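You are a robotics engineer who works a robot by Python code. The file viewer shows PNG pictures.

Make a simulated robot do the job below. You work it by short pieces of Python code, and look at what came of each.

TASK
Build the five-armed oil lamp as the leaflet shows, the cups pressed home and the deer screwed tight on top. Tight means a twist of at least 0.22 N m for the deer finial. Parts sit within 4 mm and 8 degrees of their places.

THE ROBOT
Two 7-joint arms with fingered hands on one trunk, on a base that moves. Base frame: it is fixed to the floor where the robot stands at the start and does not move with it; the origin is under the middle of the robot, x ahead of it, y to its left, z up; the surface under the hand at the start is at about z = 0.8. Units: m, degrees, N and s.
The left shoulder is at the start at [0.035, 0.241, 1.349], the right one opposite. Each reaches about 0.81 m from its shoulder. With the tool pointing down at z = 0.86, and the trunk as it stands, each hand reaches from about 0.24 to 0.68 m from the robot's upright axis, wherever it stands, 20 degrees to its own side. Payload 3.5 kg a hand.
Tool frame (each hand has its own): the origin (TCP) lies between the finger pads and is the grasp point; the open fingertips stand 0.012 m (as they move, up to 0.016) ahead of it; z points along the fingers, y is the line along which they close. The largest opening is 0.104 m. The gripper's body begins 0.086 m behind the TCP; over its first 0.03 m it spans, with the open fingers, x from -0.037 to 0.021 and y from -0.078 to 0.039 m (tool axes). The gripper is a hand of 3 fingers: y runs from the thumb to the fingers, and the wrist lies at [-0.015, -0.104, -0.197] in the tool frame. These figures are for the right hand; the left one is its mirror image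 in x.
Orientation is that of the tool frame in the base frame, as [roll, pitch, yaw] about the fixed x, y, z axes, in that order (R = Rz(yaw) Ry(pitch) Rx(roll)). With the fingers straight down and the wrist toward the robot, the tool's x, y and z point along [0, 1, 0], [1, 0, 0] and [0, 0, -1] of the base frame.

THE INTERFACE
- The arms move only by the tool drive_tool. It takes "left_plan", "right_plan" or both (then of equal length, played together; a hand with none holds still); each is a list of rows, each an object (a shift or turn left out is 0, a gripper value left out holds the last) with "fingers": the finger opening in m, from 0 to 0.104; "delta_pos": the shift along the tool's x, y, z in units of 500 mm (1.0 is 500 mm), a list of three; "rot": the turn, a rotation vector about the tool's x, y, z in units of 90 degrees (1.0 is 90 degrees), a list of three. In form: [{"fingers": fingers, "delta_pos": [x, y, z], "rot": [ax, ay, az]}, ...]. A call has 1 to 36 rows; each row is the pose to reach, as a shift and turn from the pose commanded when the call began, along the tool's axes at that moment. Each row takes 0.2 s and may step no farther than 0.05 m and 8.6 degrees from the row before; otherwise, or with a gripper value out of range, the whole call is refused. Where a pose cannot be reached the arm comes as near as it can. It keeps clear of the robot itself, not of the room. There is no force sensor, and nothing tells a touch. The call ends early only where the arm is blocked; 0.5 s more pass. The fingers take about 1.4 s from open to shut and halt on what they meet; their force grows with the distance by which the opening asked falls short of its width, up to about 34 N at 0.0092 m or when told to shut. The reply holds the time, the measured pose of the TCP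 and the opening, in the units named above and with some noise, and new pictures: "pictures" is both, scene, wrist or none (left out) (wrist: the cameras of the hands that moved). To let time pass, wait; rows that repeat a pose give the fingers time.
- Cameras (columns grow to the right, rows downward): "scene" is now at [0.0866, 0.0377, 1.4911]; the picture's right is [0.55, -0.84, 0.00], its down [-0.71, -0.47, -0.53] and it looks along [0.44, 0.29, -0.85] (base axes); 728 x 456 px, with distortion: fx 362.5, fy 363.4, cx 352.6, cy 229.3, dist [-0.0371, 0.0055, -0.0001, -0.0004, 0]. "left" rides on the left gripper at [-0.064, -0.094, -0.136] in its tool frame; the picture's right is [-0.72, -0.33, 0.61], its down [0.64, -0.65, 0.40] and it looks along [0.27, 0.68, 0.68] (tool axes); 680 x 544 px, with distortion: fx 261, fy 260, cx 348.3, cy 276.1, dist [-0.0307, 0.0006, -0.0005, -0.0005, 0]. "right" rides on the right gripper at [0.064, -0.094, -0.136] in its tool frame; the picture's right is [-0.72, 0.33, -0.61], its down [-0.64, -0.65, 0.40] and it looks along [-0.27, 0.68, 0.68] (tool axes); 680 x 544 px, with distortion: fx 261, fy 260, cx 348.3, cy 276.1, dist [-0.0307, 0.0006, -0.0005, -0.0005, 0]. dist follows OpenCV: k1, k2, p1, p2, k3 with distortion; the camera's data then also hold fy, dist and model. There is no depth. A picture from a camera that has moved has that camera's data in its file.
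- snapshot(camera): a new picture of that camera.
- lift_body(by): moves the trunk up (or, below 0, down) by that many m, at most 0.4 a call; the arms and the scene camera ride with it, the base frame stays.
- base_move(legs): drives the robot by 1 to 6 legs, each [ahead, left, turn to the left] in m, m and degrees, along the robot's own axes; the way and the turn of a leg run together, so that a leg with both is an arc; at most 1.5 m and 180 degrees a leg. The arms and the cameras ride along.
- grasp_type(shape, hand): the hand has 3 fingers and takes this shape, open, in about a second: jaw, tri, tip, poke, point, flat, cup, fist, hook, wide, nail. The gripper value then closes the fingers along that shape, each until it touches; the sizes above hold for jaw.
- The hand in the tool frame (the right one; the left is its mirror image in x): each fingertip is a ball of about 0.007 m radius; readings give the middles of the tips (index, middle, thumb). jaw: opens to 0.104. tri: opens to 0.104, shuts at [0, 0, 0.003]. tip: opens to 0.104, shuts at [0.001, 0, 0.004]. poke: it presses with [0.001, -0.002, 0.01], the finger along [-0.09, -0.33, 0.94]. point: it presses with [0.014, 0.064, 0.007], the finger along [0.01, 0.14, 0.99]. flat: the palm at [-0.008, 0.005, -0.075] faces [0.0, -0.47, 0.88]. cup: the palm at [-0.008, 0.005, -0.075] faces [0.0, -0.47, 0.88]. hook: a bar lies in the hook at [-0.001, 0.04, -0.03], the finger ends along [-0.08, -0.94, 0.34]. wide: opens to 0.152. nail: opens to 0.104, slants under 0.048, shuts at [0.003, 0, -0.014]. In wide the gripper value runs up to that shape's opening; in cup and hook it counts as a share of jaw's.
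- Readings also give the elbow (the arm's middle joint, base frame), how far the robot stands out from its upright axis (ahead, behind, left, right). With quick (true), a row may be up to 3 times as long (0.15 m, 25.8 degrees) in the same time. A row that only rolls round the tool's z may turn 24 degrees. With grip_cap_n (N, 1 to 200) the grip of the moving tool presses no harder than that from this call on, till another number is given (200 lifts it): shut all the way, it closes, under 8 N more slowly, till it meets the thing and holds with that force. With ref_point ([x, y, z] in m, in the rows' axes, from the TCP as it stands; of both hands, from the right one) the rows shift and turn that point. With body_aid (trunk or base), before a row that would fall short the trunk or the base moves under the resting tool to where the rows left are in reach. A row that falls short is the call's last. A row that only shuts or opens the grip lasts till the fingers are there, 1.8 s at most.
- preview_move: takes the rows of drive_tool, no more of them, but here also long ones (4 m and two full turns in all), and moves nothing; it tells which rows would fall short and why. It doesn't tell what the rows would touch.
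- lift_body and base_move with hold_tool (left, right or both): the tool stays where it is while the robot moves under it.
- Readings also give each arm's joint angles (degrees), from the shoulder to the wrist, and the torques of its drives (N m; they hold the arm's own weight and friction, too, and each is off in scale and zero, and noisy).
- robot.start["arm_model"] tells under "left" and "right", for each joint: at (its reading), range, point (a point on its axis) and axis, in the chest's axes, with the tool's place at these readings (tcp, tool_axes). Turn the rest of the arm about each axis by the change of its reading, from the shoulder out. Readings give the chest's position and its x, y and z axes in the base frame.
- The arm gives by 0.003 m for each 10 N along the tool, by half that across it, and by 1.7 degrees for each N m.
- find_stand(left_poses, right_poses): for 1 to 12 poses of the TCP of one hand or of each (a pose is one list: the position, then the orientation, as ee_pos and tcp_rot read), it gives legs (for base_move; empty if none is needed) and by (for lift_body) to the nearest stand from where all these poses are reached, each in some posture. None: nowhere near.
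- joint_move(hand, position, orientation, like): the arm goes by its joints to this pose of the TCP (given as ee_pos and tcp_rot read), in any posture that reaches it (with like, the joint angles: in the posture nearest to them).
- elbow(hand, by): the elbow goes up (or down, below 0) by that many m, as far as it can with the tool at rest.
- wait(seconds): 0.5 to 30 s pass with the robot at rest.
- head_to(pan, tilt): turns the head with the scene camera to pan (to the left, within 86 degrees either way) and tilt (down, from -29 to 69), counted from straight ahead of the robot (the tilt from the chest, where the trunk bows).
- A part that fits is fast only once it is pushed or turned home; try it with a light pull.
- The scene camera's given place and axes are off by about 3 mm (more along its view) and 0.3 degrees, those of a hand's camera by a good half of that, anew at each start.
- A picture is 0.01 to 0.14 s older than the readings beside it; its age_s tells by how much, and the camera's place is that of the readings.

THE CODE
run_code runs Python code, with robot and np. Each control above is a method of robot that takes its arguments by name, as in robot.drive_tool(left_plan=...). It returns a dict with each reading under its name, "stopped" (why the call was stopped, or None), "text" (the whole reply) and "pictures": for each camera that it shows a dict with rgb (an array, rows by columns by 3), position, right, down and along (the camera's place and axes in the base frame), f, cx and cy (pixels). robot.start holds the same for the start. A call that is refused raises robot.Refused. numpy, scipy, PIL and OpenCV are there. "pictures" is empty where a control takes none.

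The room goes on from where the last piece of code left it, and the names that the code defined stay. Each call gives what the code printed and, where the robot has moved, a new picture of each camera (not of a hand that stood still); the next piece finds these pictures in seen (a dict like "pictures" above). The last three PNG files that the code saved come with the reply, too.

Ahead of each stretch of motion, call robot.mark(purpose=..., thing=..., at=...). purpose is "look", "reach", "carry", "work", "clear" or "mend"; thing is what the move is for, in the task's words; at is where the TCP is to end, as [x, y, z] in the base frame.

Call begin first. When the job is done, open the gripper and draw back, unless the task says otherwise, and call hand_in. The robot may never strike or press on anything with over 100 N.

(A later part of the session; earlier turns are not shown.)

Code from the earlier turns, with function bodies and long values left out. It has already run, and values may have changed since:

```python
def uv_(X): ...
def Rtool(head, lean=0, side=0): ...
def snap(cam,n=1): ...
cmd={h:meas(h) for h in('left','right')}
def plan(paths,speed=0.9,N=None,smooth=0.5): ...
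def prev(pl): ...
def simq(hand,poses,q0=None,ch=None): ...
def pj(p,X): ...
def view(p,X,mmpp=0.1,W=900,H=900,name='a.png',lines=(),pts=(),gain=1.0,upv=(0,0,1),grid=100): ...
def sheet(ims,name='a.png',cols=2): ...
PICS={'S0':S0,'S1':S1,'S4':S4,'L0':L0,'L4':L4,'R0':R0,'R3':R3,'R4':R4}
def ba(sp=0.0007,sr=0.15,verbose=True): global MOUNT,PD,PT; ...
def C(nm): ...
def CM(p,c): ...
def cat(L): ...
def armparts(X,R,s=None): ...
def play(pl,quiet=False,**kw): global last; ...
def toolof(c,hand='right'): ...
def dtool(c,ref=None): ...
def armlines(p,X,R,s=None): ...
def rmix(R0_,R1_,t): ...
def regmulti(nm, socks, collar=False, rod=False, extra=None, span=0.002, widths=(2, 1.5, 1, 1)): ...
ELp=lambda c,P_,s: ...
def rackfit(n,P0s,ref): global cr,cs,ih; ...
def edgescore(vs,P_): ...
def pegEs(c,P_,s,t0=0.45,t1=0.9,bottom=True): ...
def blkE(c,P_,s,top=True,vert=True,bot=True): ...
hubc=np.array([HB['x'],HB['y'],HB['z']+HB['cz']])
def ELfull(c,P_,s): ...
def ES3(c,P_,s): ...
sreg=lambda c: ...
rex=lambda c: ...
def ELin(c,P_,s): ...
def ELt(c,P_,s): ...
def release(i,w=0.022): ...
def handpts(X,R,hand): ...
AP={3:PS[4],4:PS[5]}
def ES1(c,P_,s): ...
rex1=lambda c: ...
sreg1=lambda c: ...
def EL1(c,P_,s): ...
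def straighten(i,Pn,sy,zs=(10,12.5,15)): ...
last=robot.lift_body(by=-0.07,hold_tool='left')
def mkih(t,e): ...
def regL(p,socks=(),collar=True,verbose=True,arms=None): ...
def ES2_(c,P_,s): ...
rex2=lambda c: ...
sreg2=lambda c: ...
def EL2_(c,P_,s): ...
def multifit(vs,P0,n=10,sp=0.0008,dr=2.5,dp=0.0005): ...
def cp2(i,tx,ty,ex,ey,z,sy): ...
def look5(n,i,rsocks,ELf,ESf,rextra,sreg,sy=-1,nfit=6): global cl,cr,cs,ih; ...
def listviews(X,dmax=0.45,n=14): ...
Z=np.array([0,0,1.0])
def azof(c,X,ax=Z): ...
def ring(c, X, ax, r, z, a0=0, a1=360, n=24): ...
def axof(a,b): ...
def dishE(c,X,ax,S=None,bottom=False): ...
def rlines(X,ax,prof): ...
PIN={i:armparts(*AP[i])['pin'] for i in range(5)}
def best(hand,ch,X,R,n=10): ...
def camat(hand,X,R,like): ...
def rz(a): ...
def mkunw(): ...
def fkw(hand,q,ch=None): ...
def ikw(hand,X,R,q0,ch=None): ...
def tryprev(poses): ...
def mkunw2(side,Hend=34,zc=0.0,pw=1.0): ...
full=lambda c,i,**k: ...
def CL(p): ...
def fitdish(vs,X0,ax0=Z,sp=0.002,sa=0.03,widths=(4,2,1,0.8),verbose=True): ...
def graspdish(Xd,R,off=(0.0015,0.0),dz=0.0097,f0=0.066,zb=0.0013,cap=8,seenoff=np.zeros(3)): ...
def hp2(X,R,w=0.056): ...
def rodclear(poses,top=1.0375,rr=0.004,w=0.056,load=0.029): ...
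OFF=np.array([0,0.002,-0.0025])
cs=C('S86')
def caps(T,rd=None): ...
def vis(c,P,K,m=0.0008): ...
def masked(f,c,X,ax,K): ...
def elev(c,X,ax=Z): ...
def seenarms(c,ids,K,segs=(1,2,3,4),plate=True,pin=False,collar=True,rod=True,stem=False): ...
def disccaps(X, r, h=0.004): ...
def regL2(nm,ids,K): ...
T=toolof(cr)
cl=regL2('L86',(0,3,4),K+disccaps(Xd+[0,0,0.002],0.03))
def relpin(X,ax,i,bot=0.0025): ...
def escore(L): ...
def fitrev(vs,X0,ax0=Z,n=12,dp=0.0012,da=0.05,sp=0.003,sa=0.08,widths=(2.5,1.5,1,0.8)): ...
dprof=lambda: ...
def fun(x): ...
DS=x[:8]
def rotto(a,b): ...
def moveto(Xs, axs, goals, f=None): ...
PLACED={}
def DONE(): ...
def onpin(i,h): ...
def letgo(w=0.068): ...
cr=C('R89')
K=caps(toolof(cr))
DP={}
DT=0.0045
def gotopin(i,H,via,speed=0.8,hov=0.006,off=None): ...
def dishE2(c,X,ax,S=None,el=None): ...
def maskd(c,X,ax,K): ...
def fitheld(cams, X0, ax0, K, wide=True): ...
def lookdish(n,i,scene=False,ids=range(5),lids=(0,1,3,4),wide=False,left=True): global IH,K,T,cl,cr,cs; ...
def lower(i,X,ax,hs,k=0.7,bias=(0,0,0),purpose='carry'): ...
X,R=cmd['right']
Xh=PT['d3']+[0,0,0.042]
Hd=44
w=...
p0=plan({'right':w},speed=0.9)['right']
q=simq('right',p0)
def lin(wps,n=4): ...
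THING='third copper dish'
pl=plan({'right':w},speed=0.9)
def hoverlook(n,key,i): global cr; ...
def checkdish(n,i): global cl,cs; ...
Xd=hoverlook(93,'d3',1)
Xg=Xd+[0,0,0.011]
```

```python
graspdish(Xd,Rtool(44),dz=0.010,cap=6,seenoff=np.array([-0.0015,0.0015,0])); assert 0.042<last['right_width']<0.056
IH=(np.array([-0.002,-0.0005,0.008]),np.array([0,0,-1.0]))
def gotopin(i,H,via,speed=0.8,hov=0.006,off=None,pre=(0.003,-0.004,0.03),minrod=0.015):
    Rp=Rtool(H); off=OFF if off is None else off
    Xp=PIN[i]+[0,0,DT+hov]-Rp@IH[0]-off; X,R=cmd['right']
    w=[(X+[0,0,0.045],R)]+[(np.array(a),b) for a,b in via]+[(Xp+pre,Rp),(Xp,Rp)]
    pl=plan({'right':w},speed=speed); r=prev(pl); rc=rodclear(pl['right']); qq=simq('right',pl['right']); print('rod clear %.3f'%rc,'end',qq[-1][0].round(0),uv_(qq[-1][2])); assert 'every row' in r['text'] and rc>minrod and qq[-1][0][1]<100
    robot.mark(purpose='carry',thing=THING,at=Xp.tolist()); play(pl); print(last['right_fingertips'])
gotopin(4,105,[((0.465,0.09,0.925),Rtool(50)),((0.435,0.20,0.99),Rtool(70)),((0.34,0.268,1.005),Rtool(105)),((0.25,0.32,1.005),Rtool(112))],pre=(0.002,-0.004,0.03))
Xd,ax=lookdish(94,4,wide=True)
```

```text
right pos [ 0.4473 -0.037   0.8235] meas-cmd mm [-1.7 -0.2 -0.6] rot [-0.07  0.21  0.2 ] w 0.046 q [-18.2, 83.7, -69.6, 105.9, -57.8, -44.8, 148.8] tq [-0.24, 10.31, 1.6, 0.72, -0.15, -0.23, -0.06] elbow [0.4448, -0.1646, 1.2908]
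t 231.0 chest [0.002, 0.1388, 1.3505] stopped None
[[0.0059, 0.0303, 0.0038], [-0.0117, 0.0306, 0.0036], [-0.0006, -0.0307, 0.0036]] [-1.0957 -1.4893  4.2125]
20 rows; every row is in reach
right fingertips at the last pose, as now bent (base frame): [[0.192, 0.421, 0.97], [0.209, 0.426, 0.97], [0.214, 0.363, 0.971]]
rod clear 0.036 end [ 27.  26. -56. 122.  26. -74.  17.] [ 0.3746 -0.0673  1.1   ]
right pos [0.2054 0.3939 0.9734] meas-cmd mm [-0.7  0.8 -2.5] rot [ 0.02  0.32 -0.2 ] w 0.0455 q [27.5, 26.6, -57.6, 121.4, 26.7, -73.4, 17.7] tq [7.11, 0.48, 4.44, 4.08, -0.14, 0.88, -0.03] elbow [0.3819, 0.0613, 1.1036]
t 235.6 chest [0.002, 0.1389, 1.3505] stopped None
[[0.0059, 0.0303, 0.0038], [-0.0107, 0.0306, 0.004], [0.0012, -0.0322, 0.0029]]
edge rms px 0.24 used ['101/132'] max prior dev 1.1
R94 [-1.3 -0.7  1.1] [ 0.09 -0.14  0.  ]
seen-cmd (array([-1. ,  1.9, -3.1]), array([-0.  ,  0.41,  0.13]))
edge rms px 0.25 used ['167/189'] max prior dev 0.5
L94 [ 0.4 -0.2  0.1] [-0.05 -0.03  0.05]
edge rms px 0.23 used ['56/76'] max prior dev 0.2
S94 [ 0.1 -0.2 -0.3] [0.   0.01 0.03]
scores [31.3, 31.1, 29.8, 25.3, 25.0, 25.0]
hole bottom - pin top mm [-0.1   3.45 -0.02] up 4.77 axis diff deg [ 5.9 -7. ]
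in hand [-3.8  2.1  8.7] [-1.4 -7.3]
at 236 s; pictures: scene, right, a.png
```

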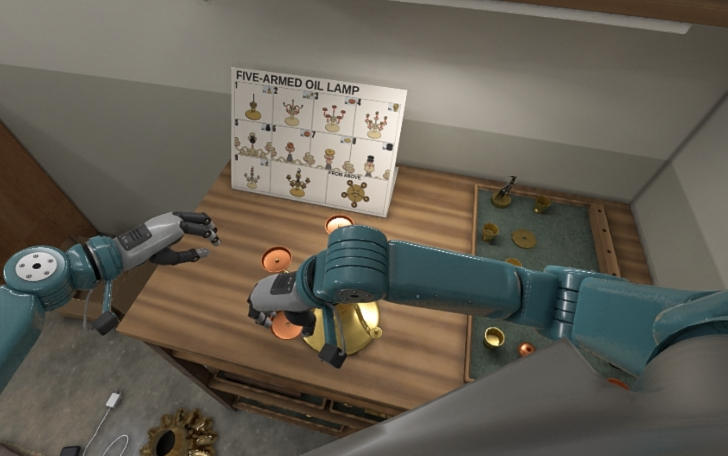

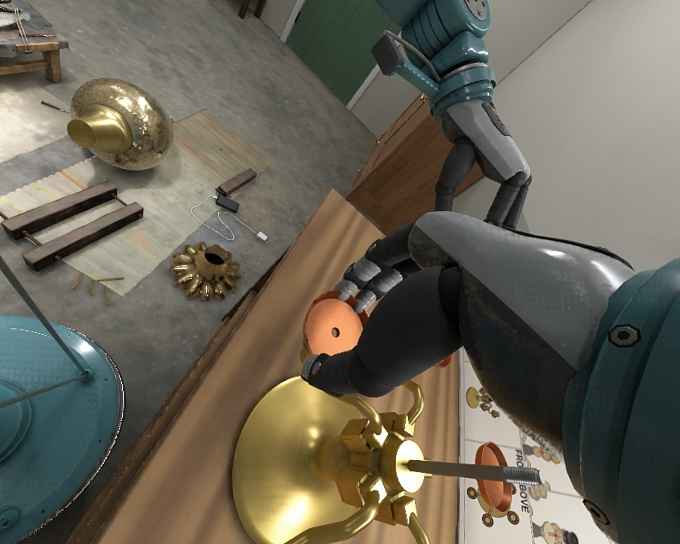

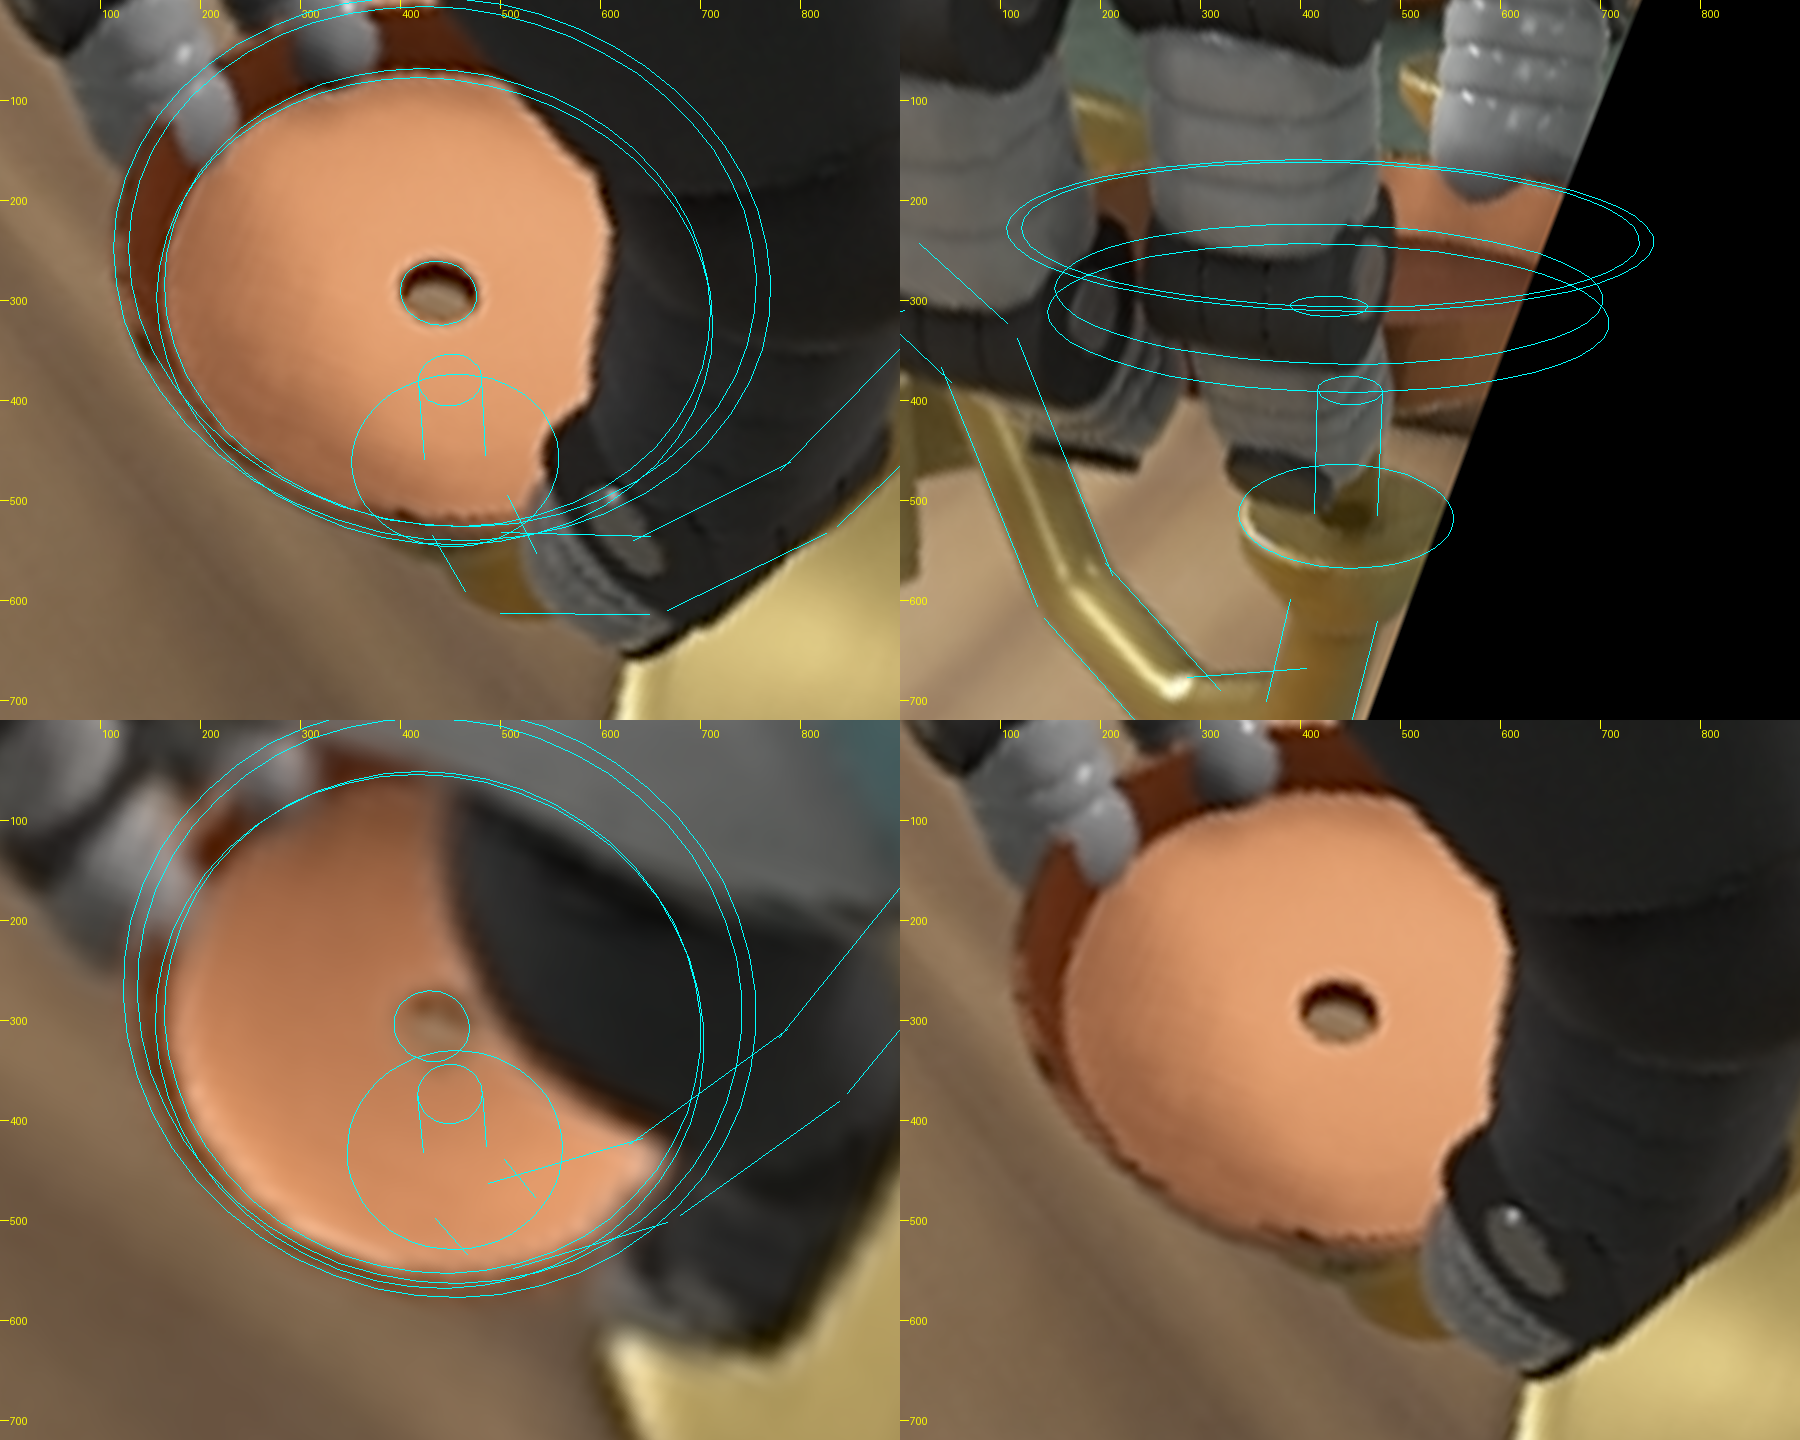

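```python
def masked(f,c,X,ax,K):
    P,T_=f(c,X,ax); u=pj(c,P); H,W=c['rgb'].shape[:2]; ok=vis(c,P,K)&(u[:,0]>5)&(u[:,0]<W-6)&(u[:,1]>5)&(u[:,1]<H-6); return lambda c,X,ax:tuple(a[ok] for a in f(c,X,ax))
K3=K+DONE()+[(hubc,PT['rod'],0.004)]
X0=T[0]+T[1]@np.array([-0.003,0,0.006])
for cams in ([cr,cs],[cr,cl,cs]):
    Xd,ax=fitheld(cams,X0,Z,K3); relpin(Xd,ax,4,DT); IH=(T[1].T@(Xd-T[0]),T[1].T@ax); print('in hand',(IH[0]*1000).round(1),np.degrees(IH[1][:2]).round(1))
sheet([view(c,PIN[4]+[0,0,0.006],0.09,900,720,None,gain=1.2,lines=armlines(c,*AP[4])+rlines(Xd,ax,dprof()),pts=maskd(c,Xd,ax,K3)(c,Xd,ax)[0])['im'] for c in (cr,cl,cs)],'a.png',2)
```

```text
scores [34.3, 33.6, 33.5, 32.4, 32.2, 31.5]
hole bottom - pin top mm [-0.37  2.23 -0.02] up 5.76 axis diff deg [ 7.4 -1. ]
in hand [-3.5  1.4  7.7] [-4.4 -1.9]
scores [32.7, 31.3, 31.1, 31.0, 30.8, 30.0]
hole bottom - pin top mm [-0.27  3.17 -0.02] up 4.53 axis diff deg [ 7.7 -1.5]
in hand [-3.9  2.3  8.9] [-4.6 -2.5]
at 236 s; pictures: a.png
```

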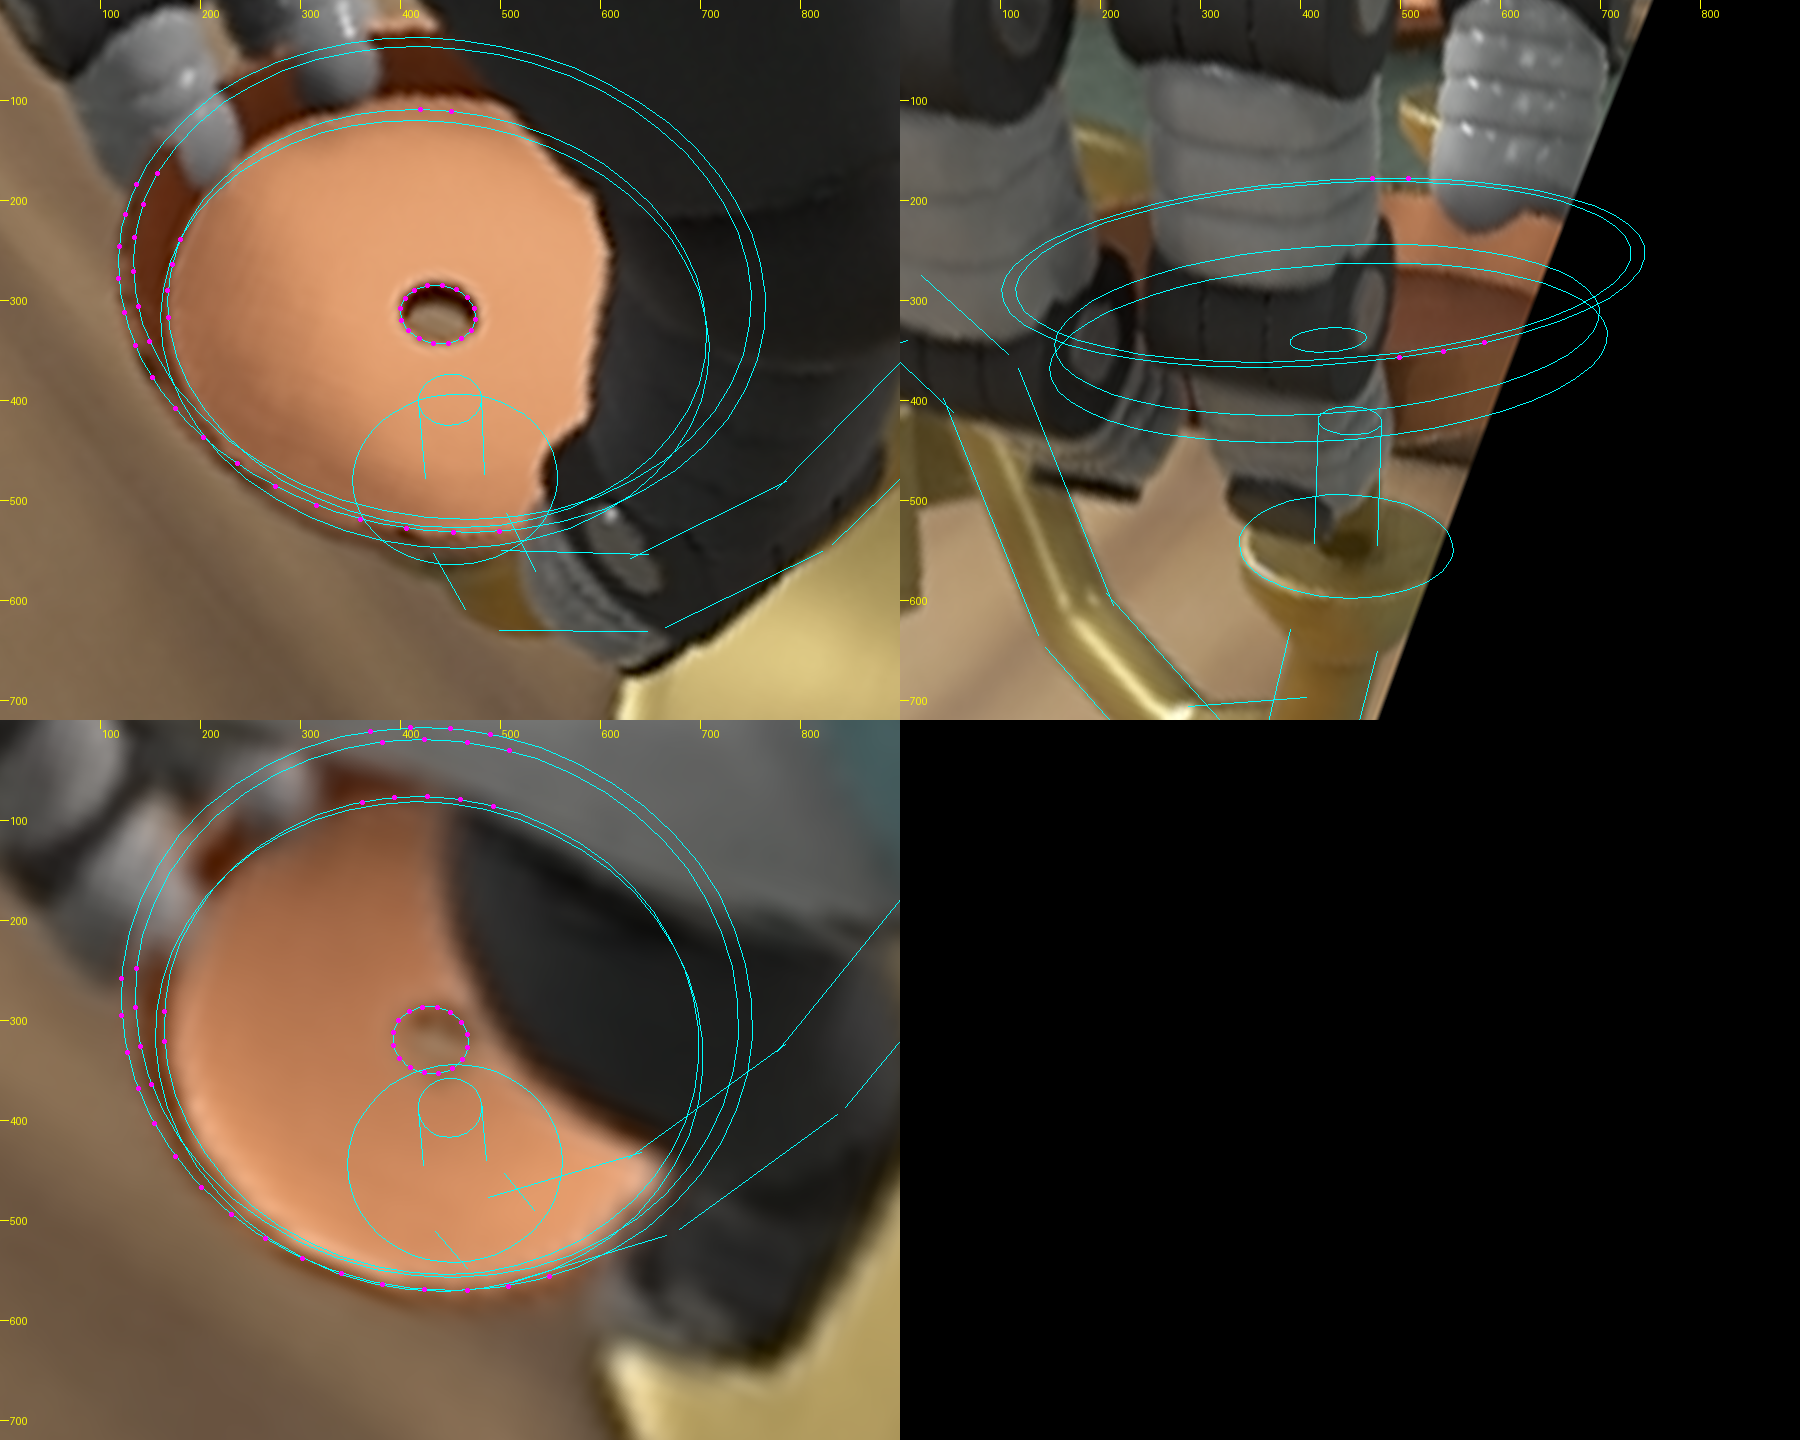

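```python
sheet([view(cl,PIN[4]+[0,0,0.012],0.12,1000,900,None,gain=1.4)['im'],view(cr,Xd,0.075,1000,900,None,gain=1.5)['im'],view(C('R92'),DP[1][0],0.075,1000,900,None,gain=1.5)['im'],view(cs,Xd,0.09,1000,900,None,gain=1.4)['im']],'a.png',2); print(elev(cl,Xd),elev(cr,Xd),elev(cs,Xd),azof(cs,Xd))
```

```text
22.687738859026656 51.179773159865746 64.79249692845183 [-0.5495 -0.8355  0.    ]
at 236 s; pictures: a.png
```

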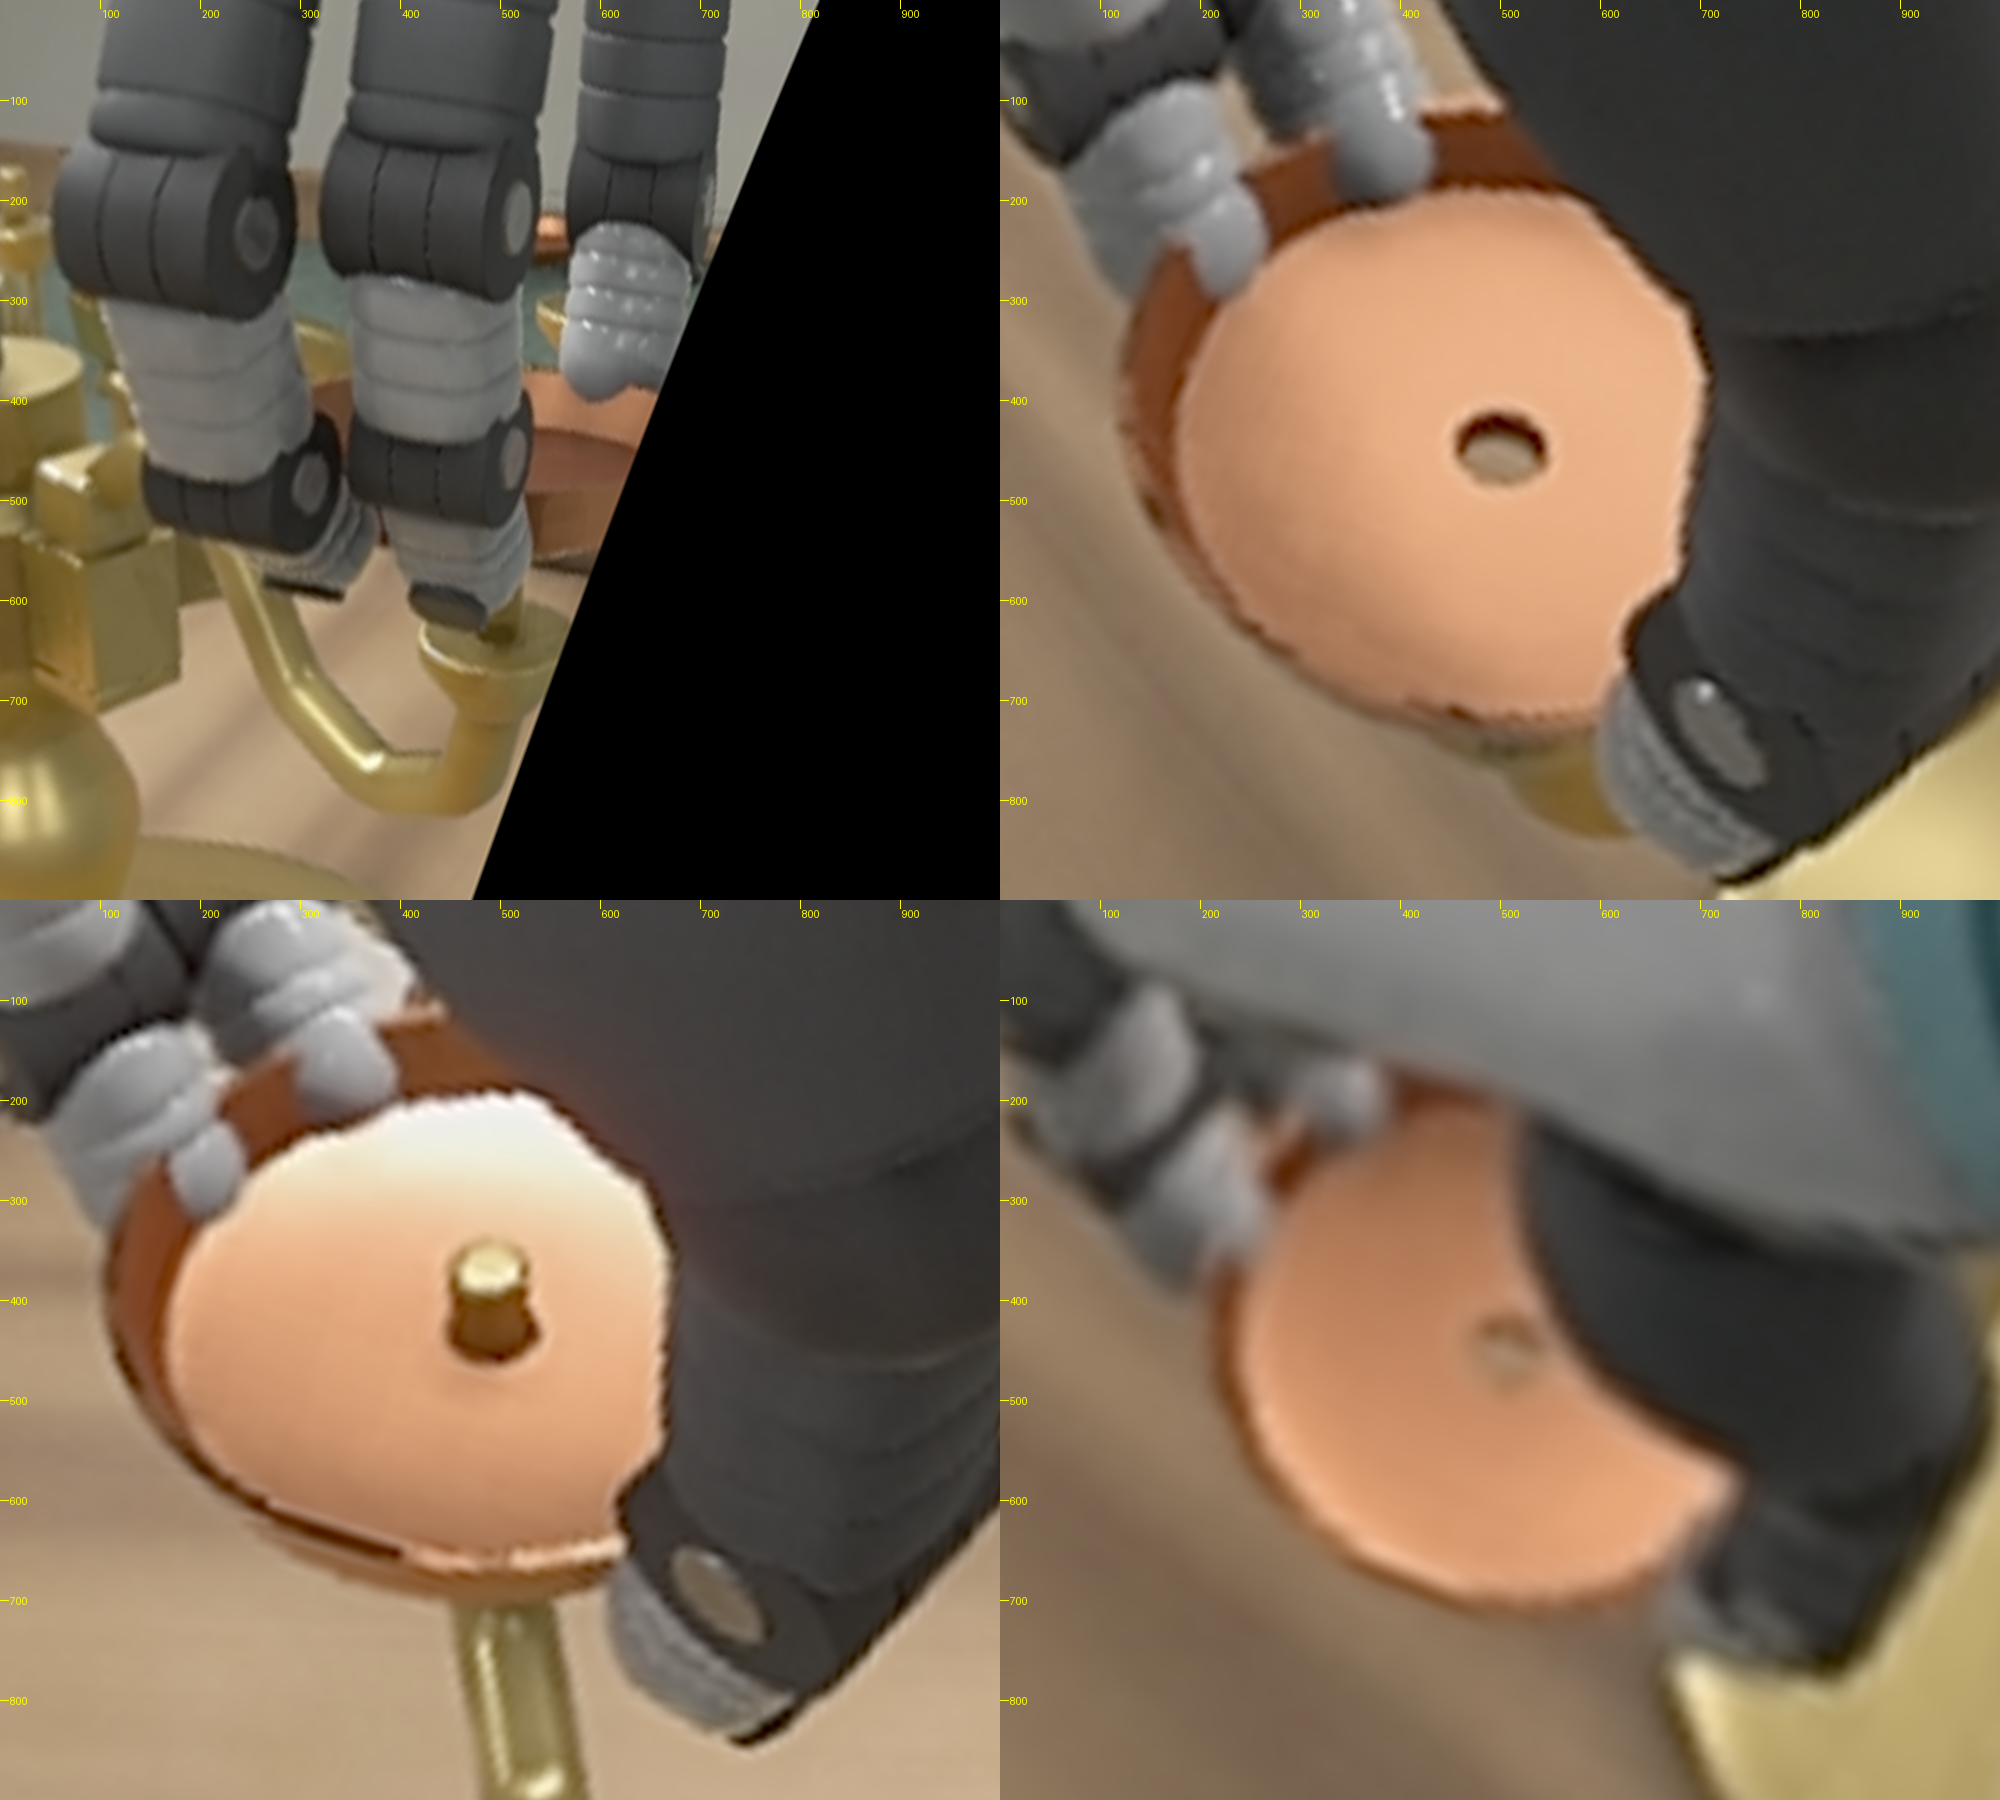

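```python
a=armparts(*AP[4]); ax0=a['ax']+np.radians([5.9,-7,0]); ax0/=np.linalg.norm(ax0); X0=a['pin']+[-0.0001,0.00345,0]+a['ax']*0.00477+ax0*DT
def dishL(c,X,ax): return cat([ring(c,X,ax,DS[3],DS[4],2,22,8),ring(c,X,ax,DS[2],DS[4],168,176,4),ring(c,X,ax,DS[1],DS[7],140,172,8),ring(c,X,ax,DS[5],DS[6],2,20,8)])
vs=[(cr,maskd(cr,X0,ax0,K3)),(cl,dishL)]
Xd,ax=fitrev(vs,X0,ax0,n=6,dp=0.0005,da=0.02); relpin(Xd,ax,4,DT); IH=(T[1].T@(Xd-T[0]),T[1].T@ax); print('in hand',(IH[0]*1000).round(1),np.degrees(IH[1][:2]).round(1))
sheet([view(c,PIN[4]+[0,0,0.006],0.09,900,720,None,gain=1.4,lines=armlines(c,*AP[4])+rlines(Xd,ax,dprof()),pts=f(c,Xd,ax)[0])['im'] for c,f in vs],'b.png',2)
```

```text
scores [33.1, 33.1, 33.1, 33.0, 32.9, 31.0] sd [0.08 0.09 0.08] [0.4 0.3]
hole bottom - pin top mm [ 0.05  3.98 -0.02] up 4.04 axis diff deg [ 5.3 -6.5]
in hand [-4.1  2.6  9.4] [-1.  -6.7]
at 236 s; pictures: b.png
```

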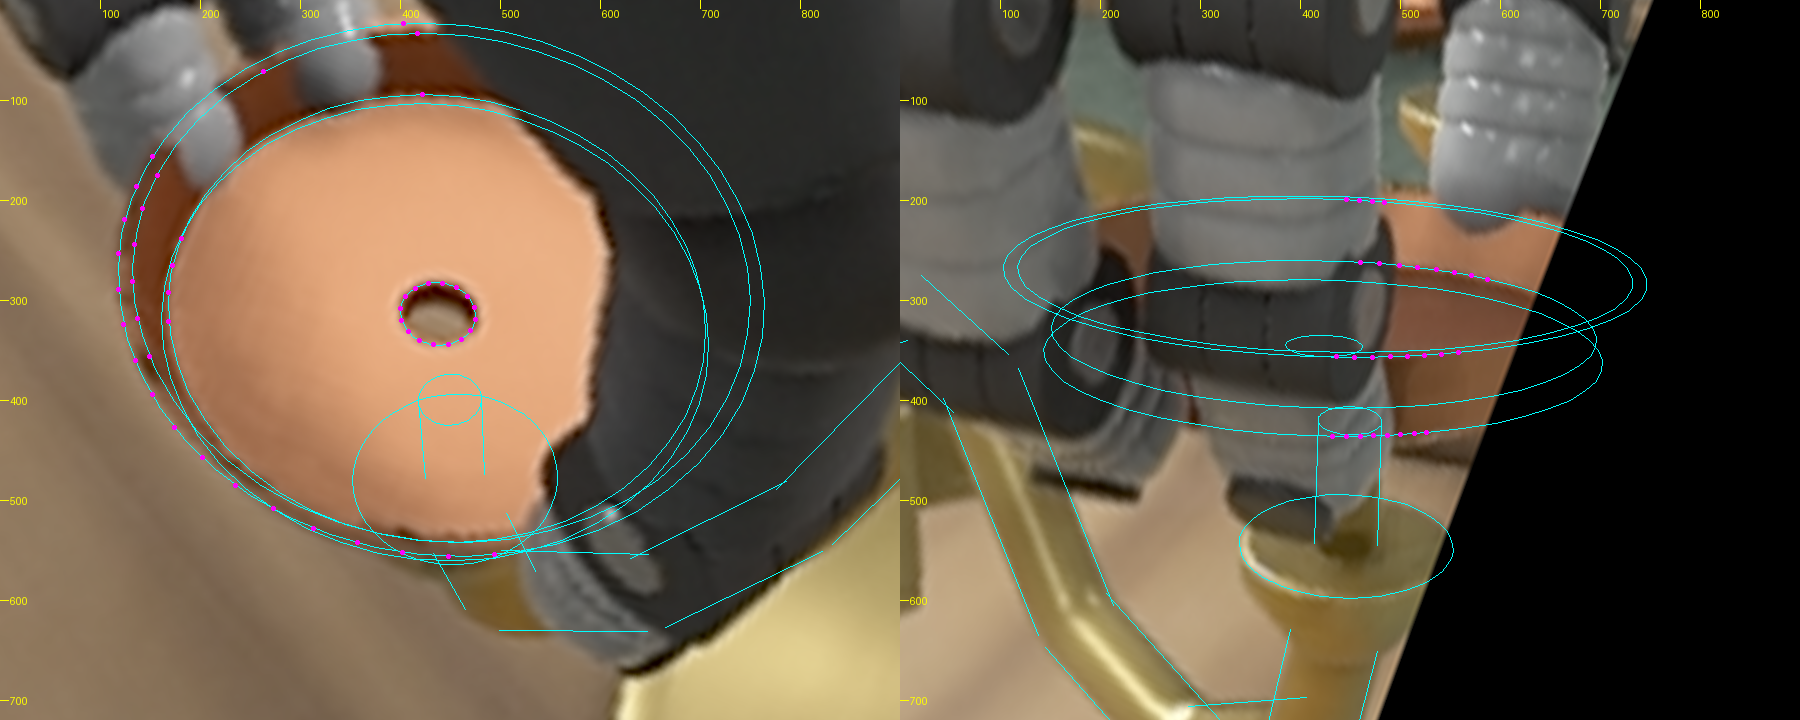

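```python
Xd=Xd+[0,-0.0002,0.0003]
lower(4,Xd,ax,(3.8,2,0,-1.2))
Xd,ax=lookdish(95,4,lids=(0,1,4))
```

```text
right pos [0.2052 0.3907 0.9684] meas-cmd mm [ 0.2 -0.1 -2.3] rot [-0.2   0.29  0.14] w 0.0455 q [30.1, 23.3, -59.8, 119.2, 25.5, -80.5, 18.1] tq [7.42, 0.27, 4.55, 3.67, -0.13, 0.81, -0.1] elbow [0.3724, 0.0796, 1.1027]
t 236.7 chest [0.002, 0.1388, 1.3505] stopped None
force [-0.2491  0.0792  0.4078]
edge rms px 0.29 used ['104/142'] max prior dev 1.2
R95 [-0.9  0.   0.8] [-0.05 -0.14  0.07]
seen-cmd (array([-0.3,  2.8, -3.8]), array([-0.17,  0.11,  0.11]))
edge rms px 0.24 used ['146/164'] max prior dev 0.6
L95 [0.4 0.1 0.2] [-0.01 -0.02  0.  ]
edge rms px 0.19 used ['58/115'] max prior dev 0.2
S95 [ 0.1 -0.1 -0.2] [-0.    0.01  0.02]
scores [37.1, 37.1, 36.8, 36.3, 36.2, 35.9] sd [0.09 0.13 0.15] [0.5 0.3]
hole bottom - pin top mm [0.3  1.33 0.01] up -1.75 axis diff deg [ 2.5 -0.8]
in hand [-4.1  2.6  9.2] [-2.4 -6.1]
at 237 s; pictures: scene, right, a.png
```

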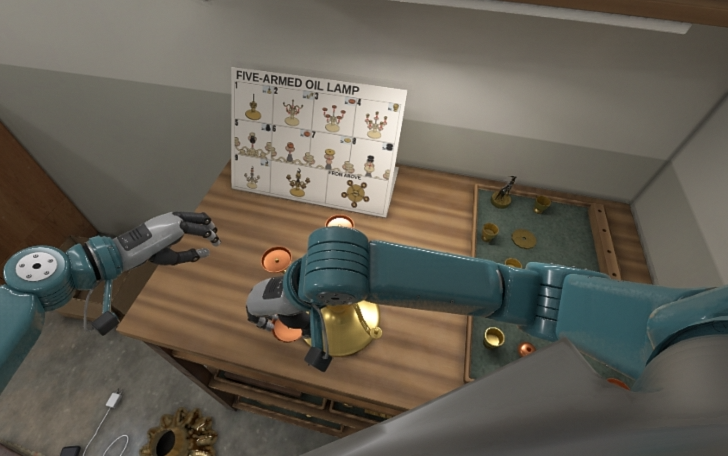

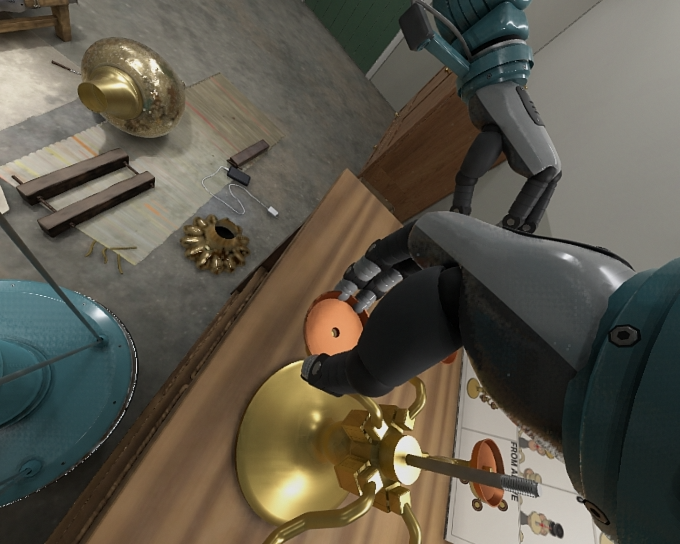

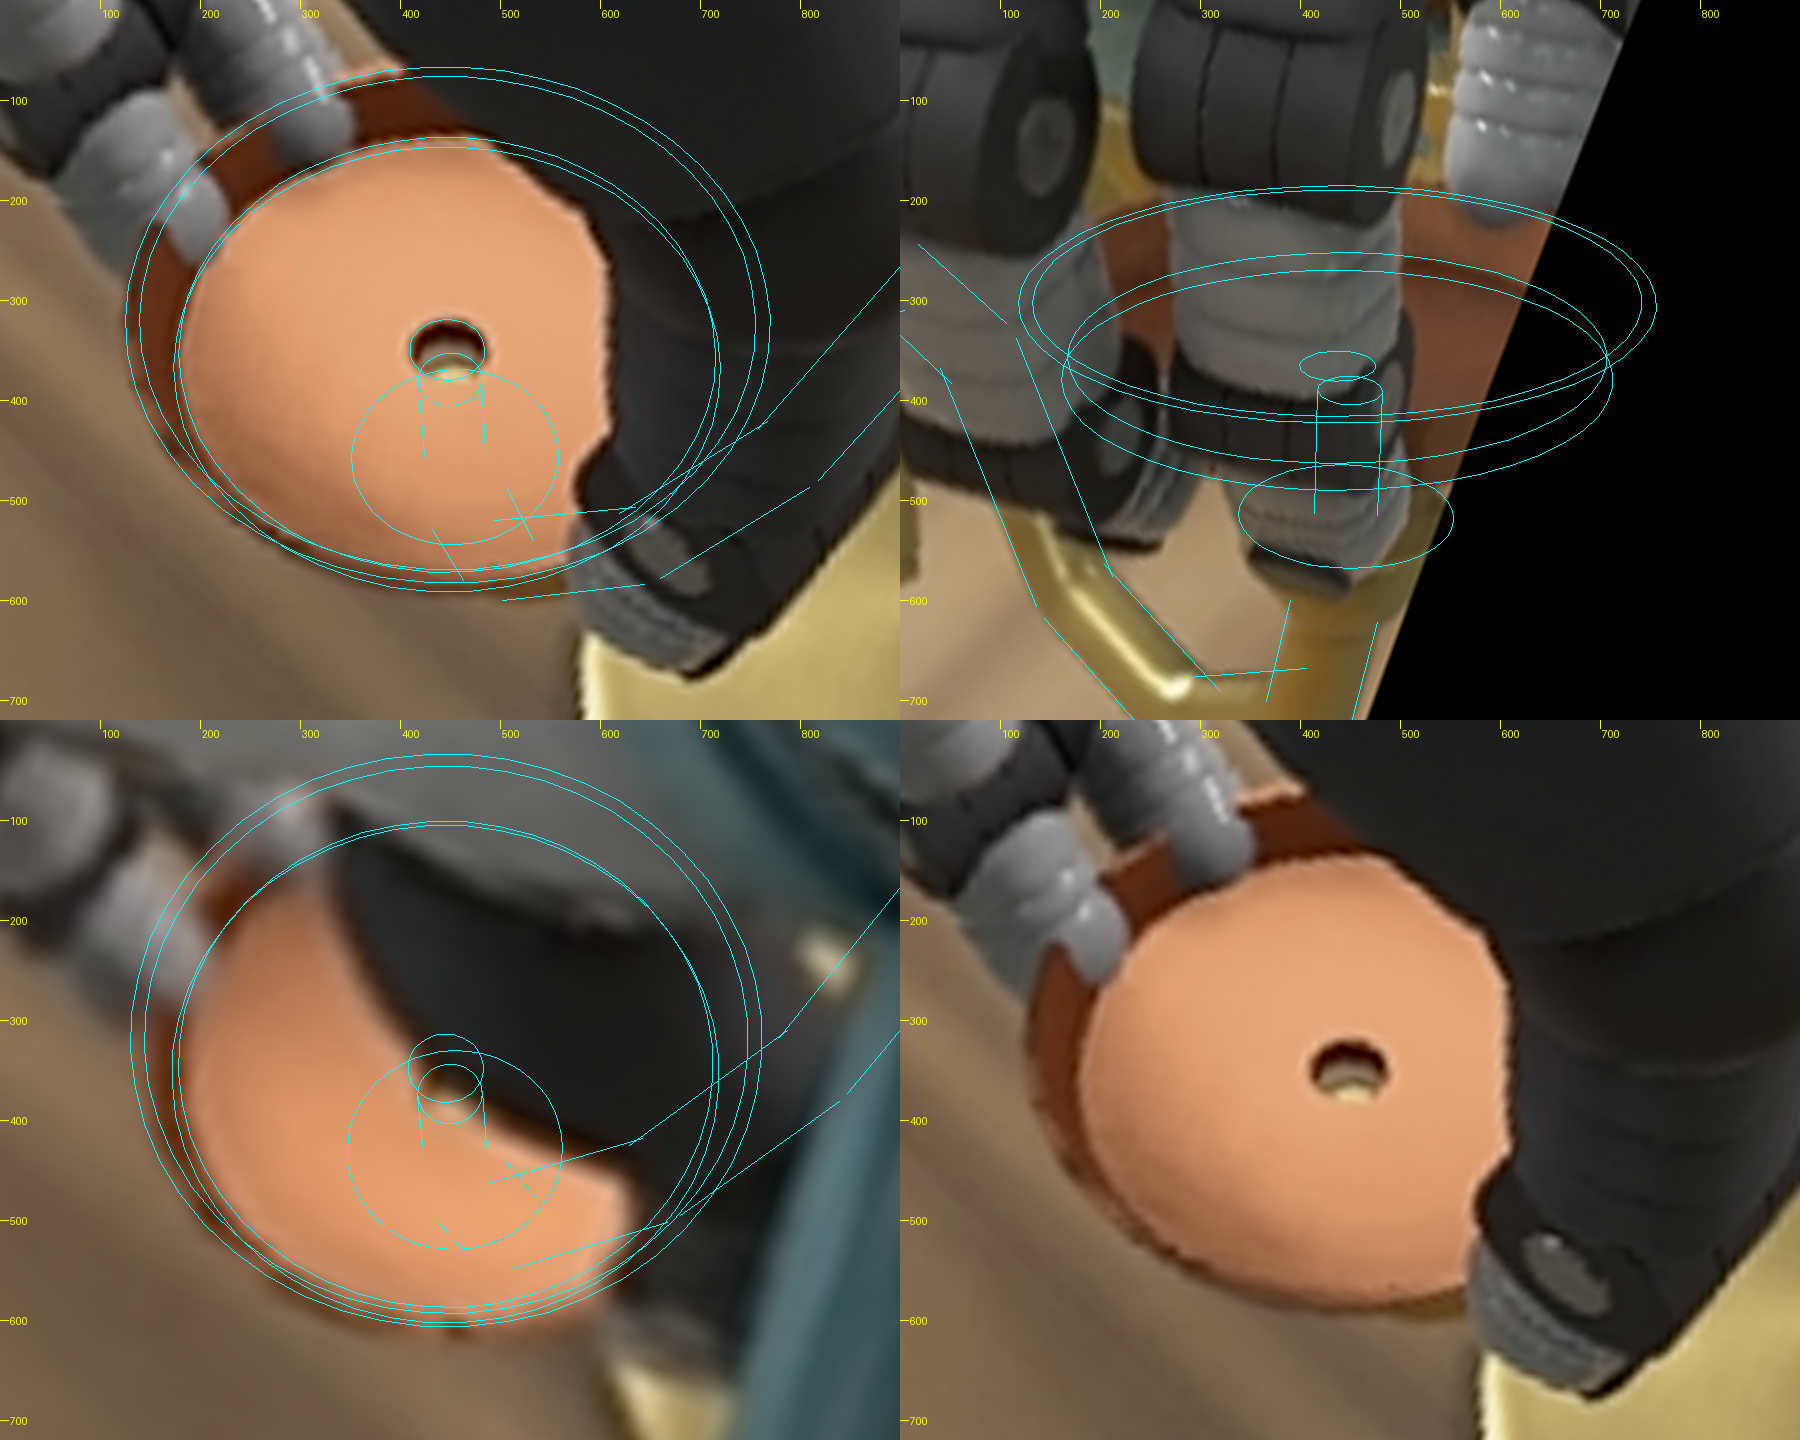

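```python
lower(4,Xd,ax,(-1.8,-3.2,-4.5),k=0.4,bias=(0,-0.1,0))
Xd,ax=lookdish(96,4,lids=(0,1,4))
```

```text
right pos [0.2039 0.3911 0.9677] meas-cmd mm [-0.5  1.6 -0.2] rot [0.01 0.14 0.03] w 0.0455 q [30.1, 22.8, -60.6, 119.3, 24.2, -81.4, 18.4] tq [7.27, 0.06, 4.68, 3.54, -0.09, 0.79, -0.11] elbow [0.3732, 0.0811, 1.1003]
t 237.6 chest [0.002, 0.1388, 1.3505] stopped None
force [0.0551 0.1114 0.0922]
edge rms px 0.29 used ['107/147'] max prior dev 1.7
R96 [-0.3 -0.5  1.3] [-0.01 -0.2  -0.  ]
seen-cmd (array([-0.7,  2.7, -3.3]), array([-0.14,  0.01,  0.1 ]))
edge rms px 0.24 used ['149/165'] max prior dev 0.6
L96 [ 0.4 -0.1  0.1] [-0.03 -0.03  0.01]
edge rms px 0.17 used ['54/114'] max prior dev 0.2
S96 [ 0.1 -0.1 -0.2] [-0.    0.02  0.02]
scores [41.2, 41.0, 38.1, 38.0, 37.9, 37.6] sd [0.11 0.15 0.2 ] [0.7 0.4]
hole bottom - pin top mm [-0.48 -0.17 -0.02] up -3.83 axis diff deg [0.2 0.2]
in hand [-4.1  2.6  9. ] [-1.4 -5.1]
at 238 s; pictures: scene, a.png
```

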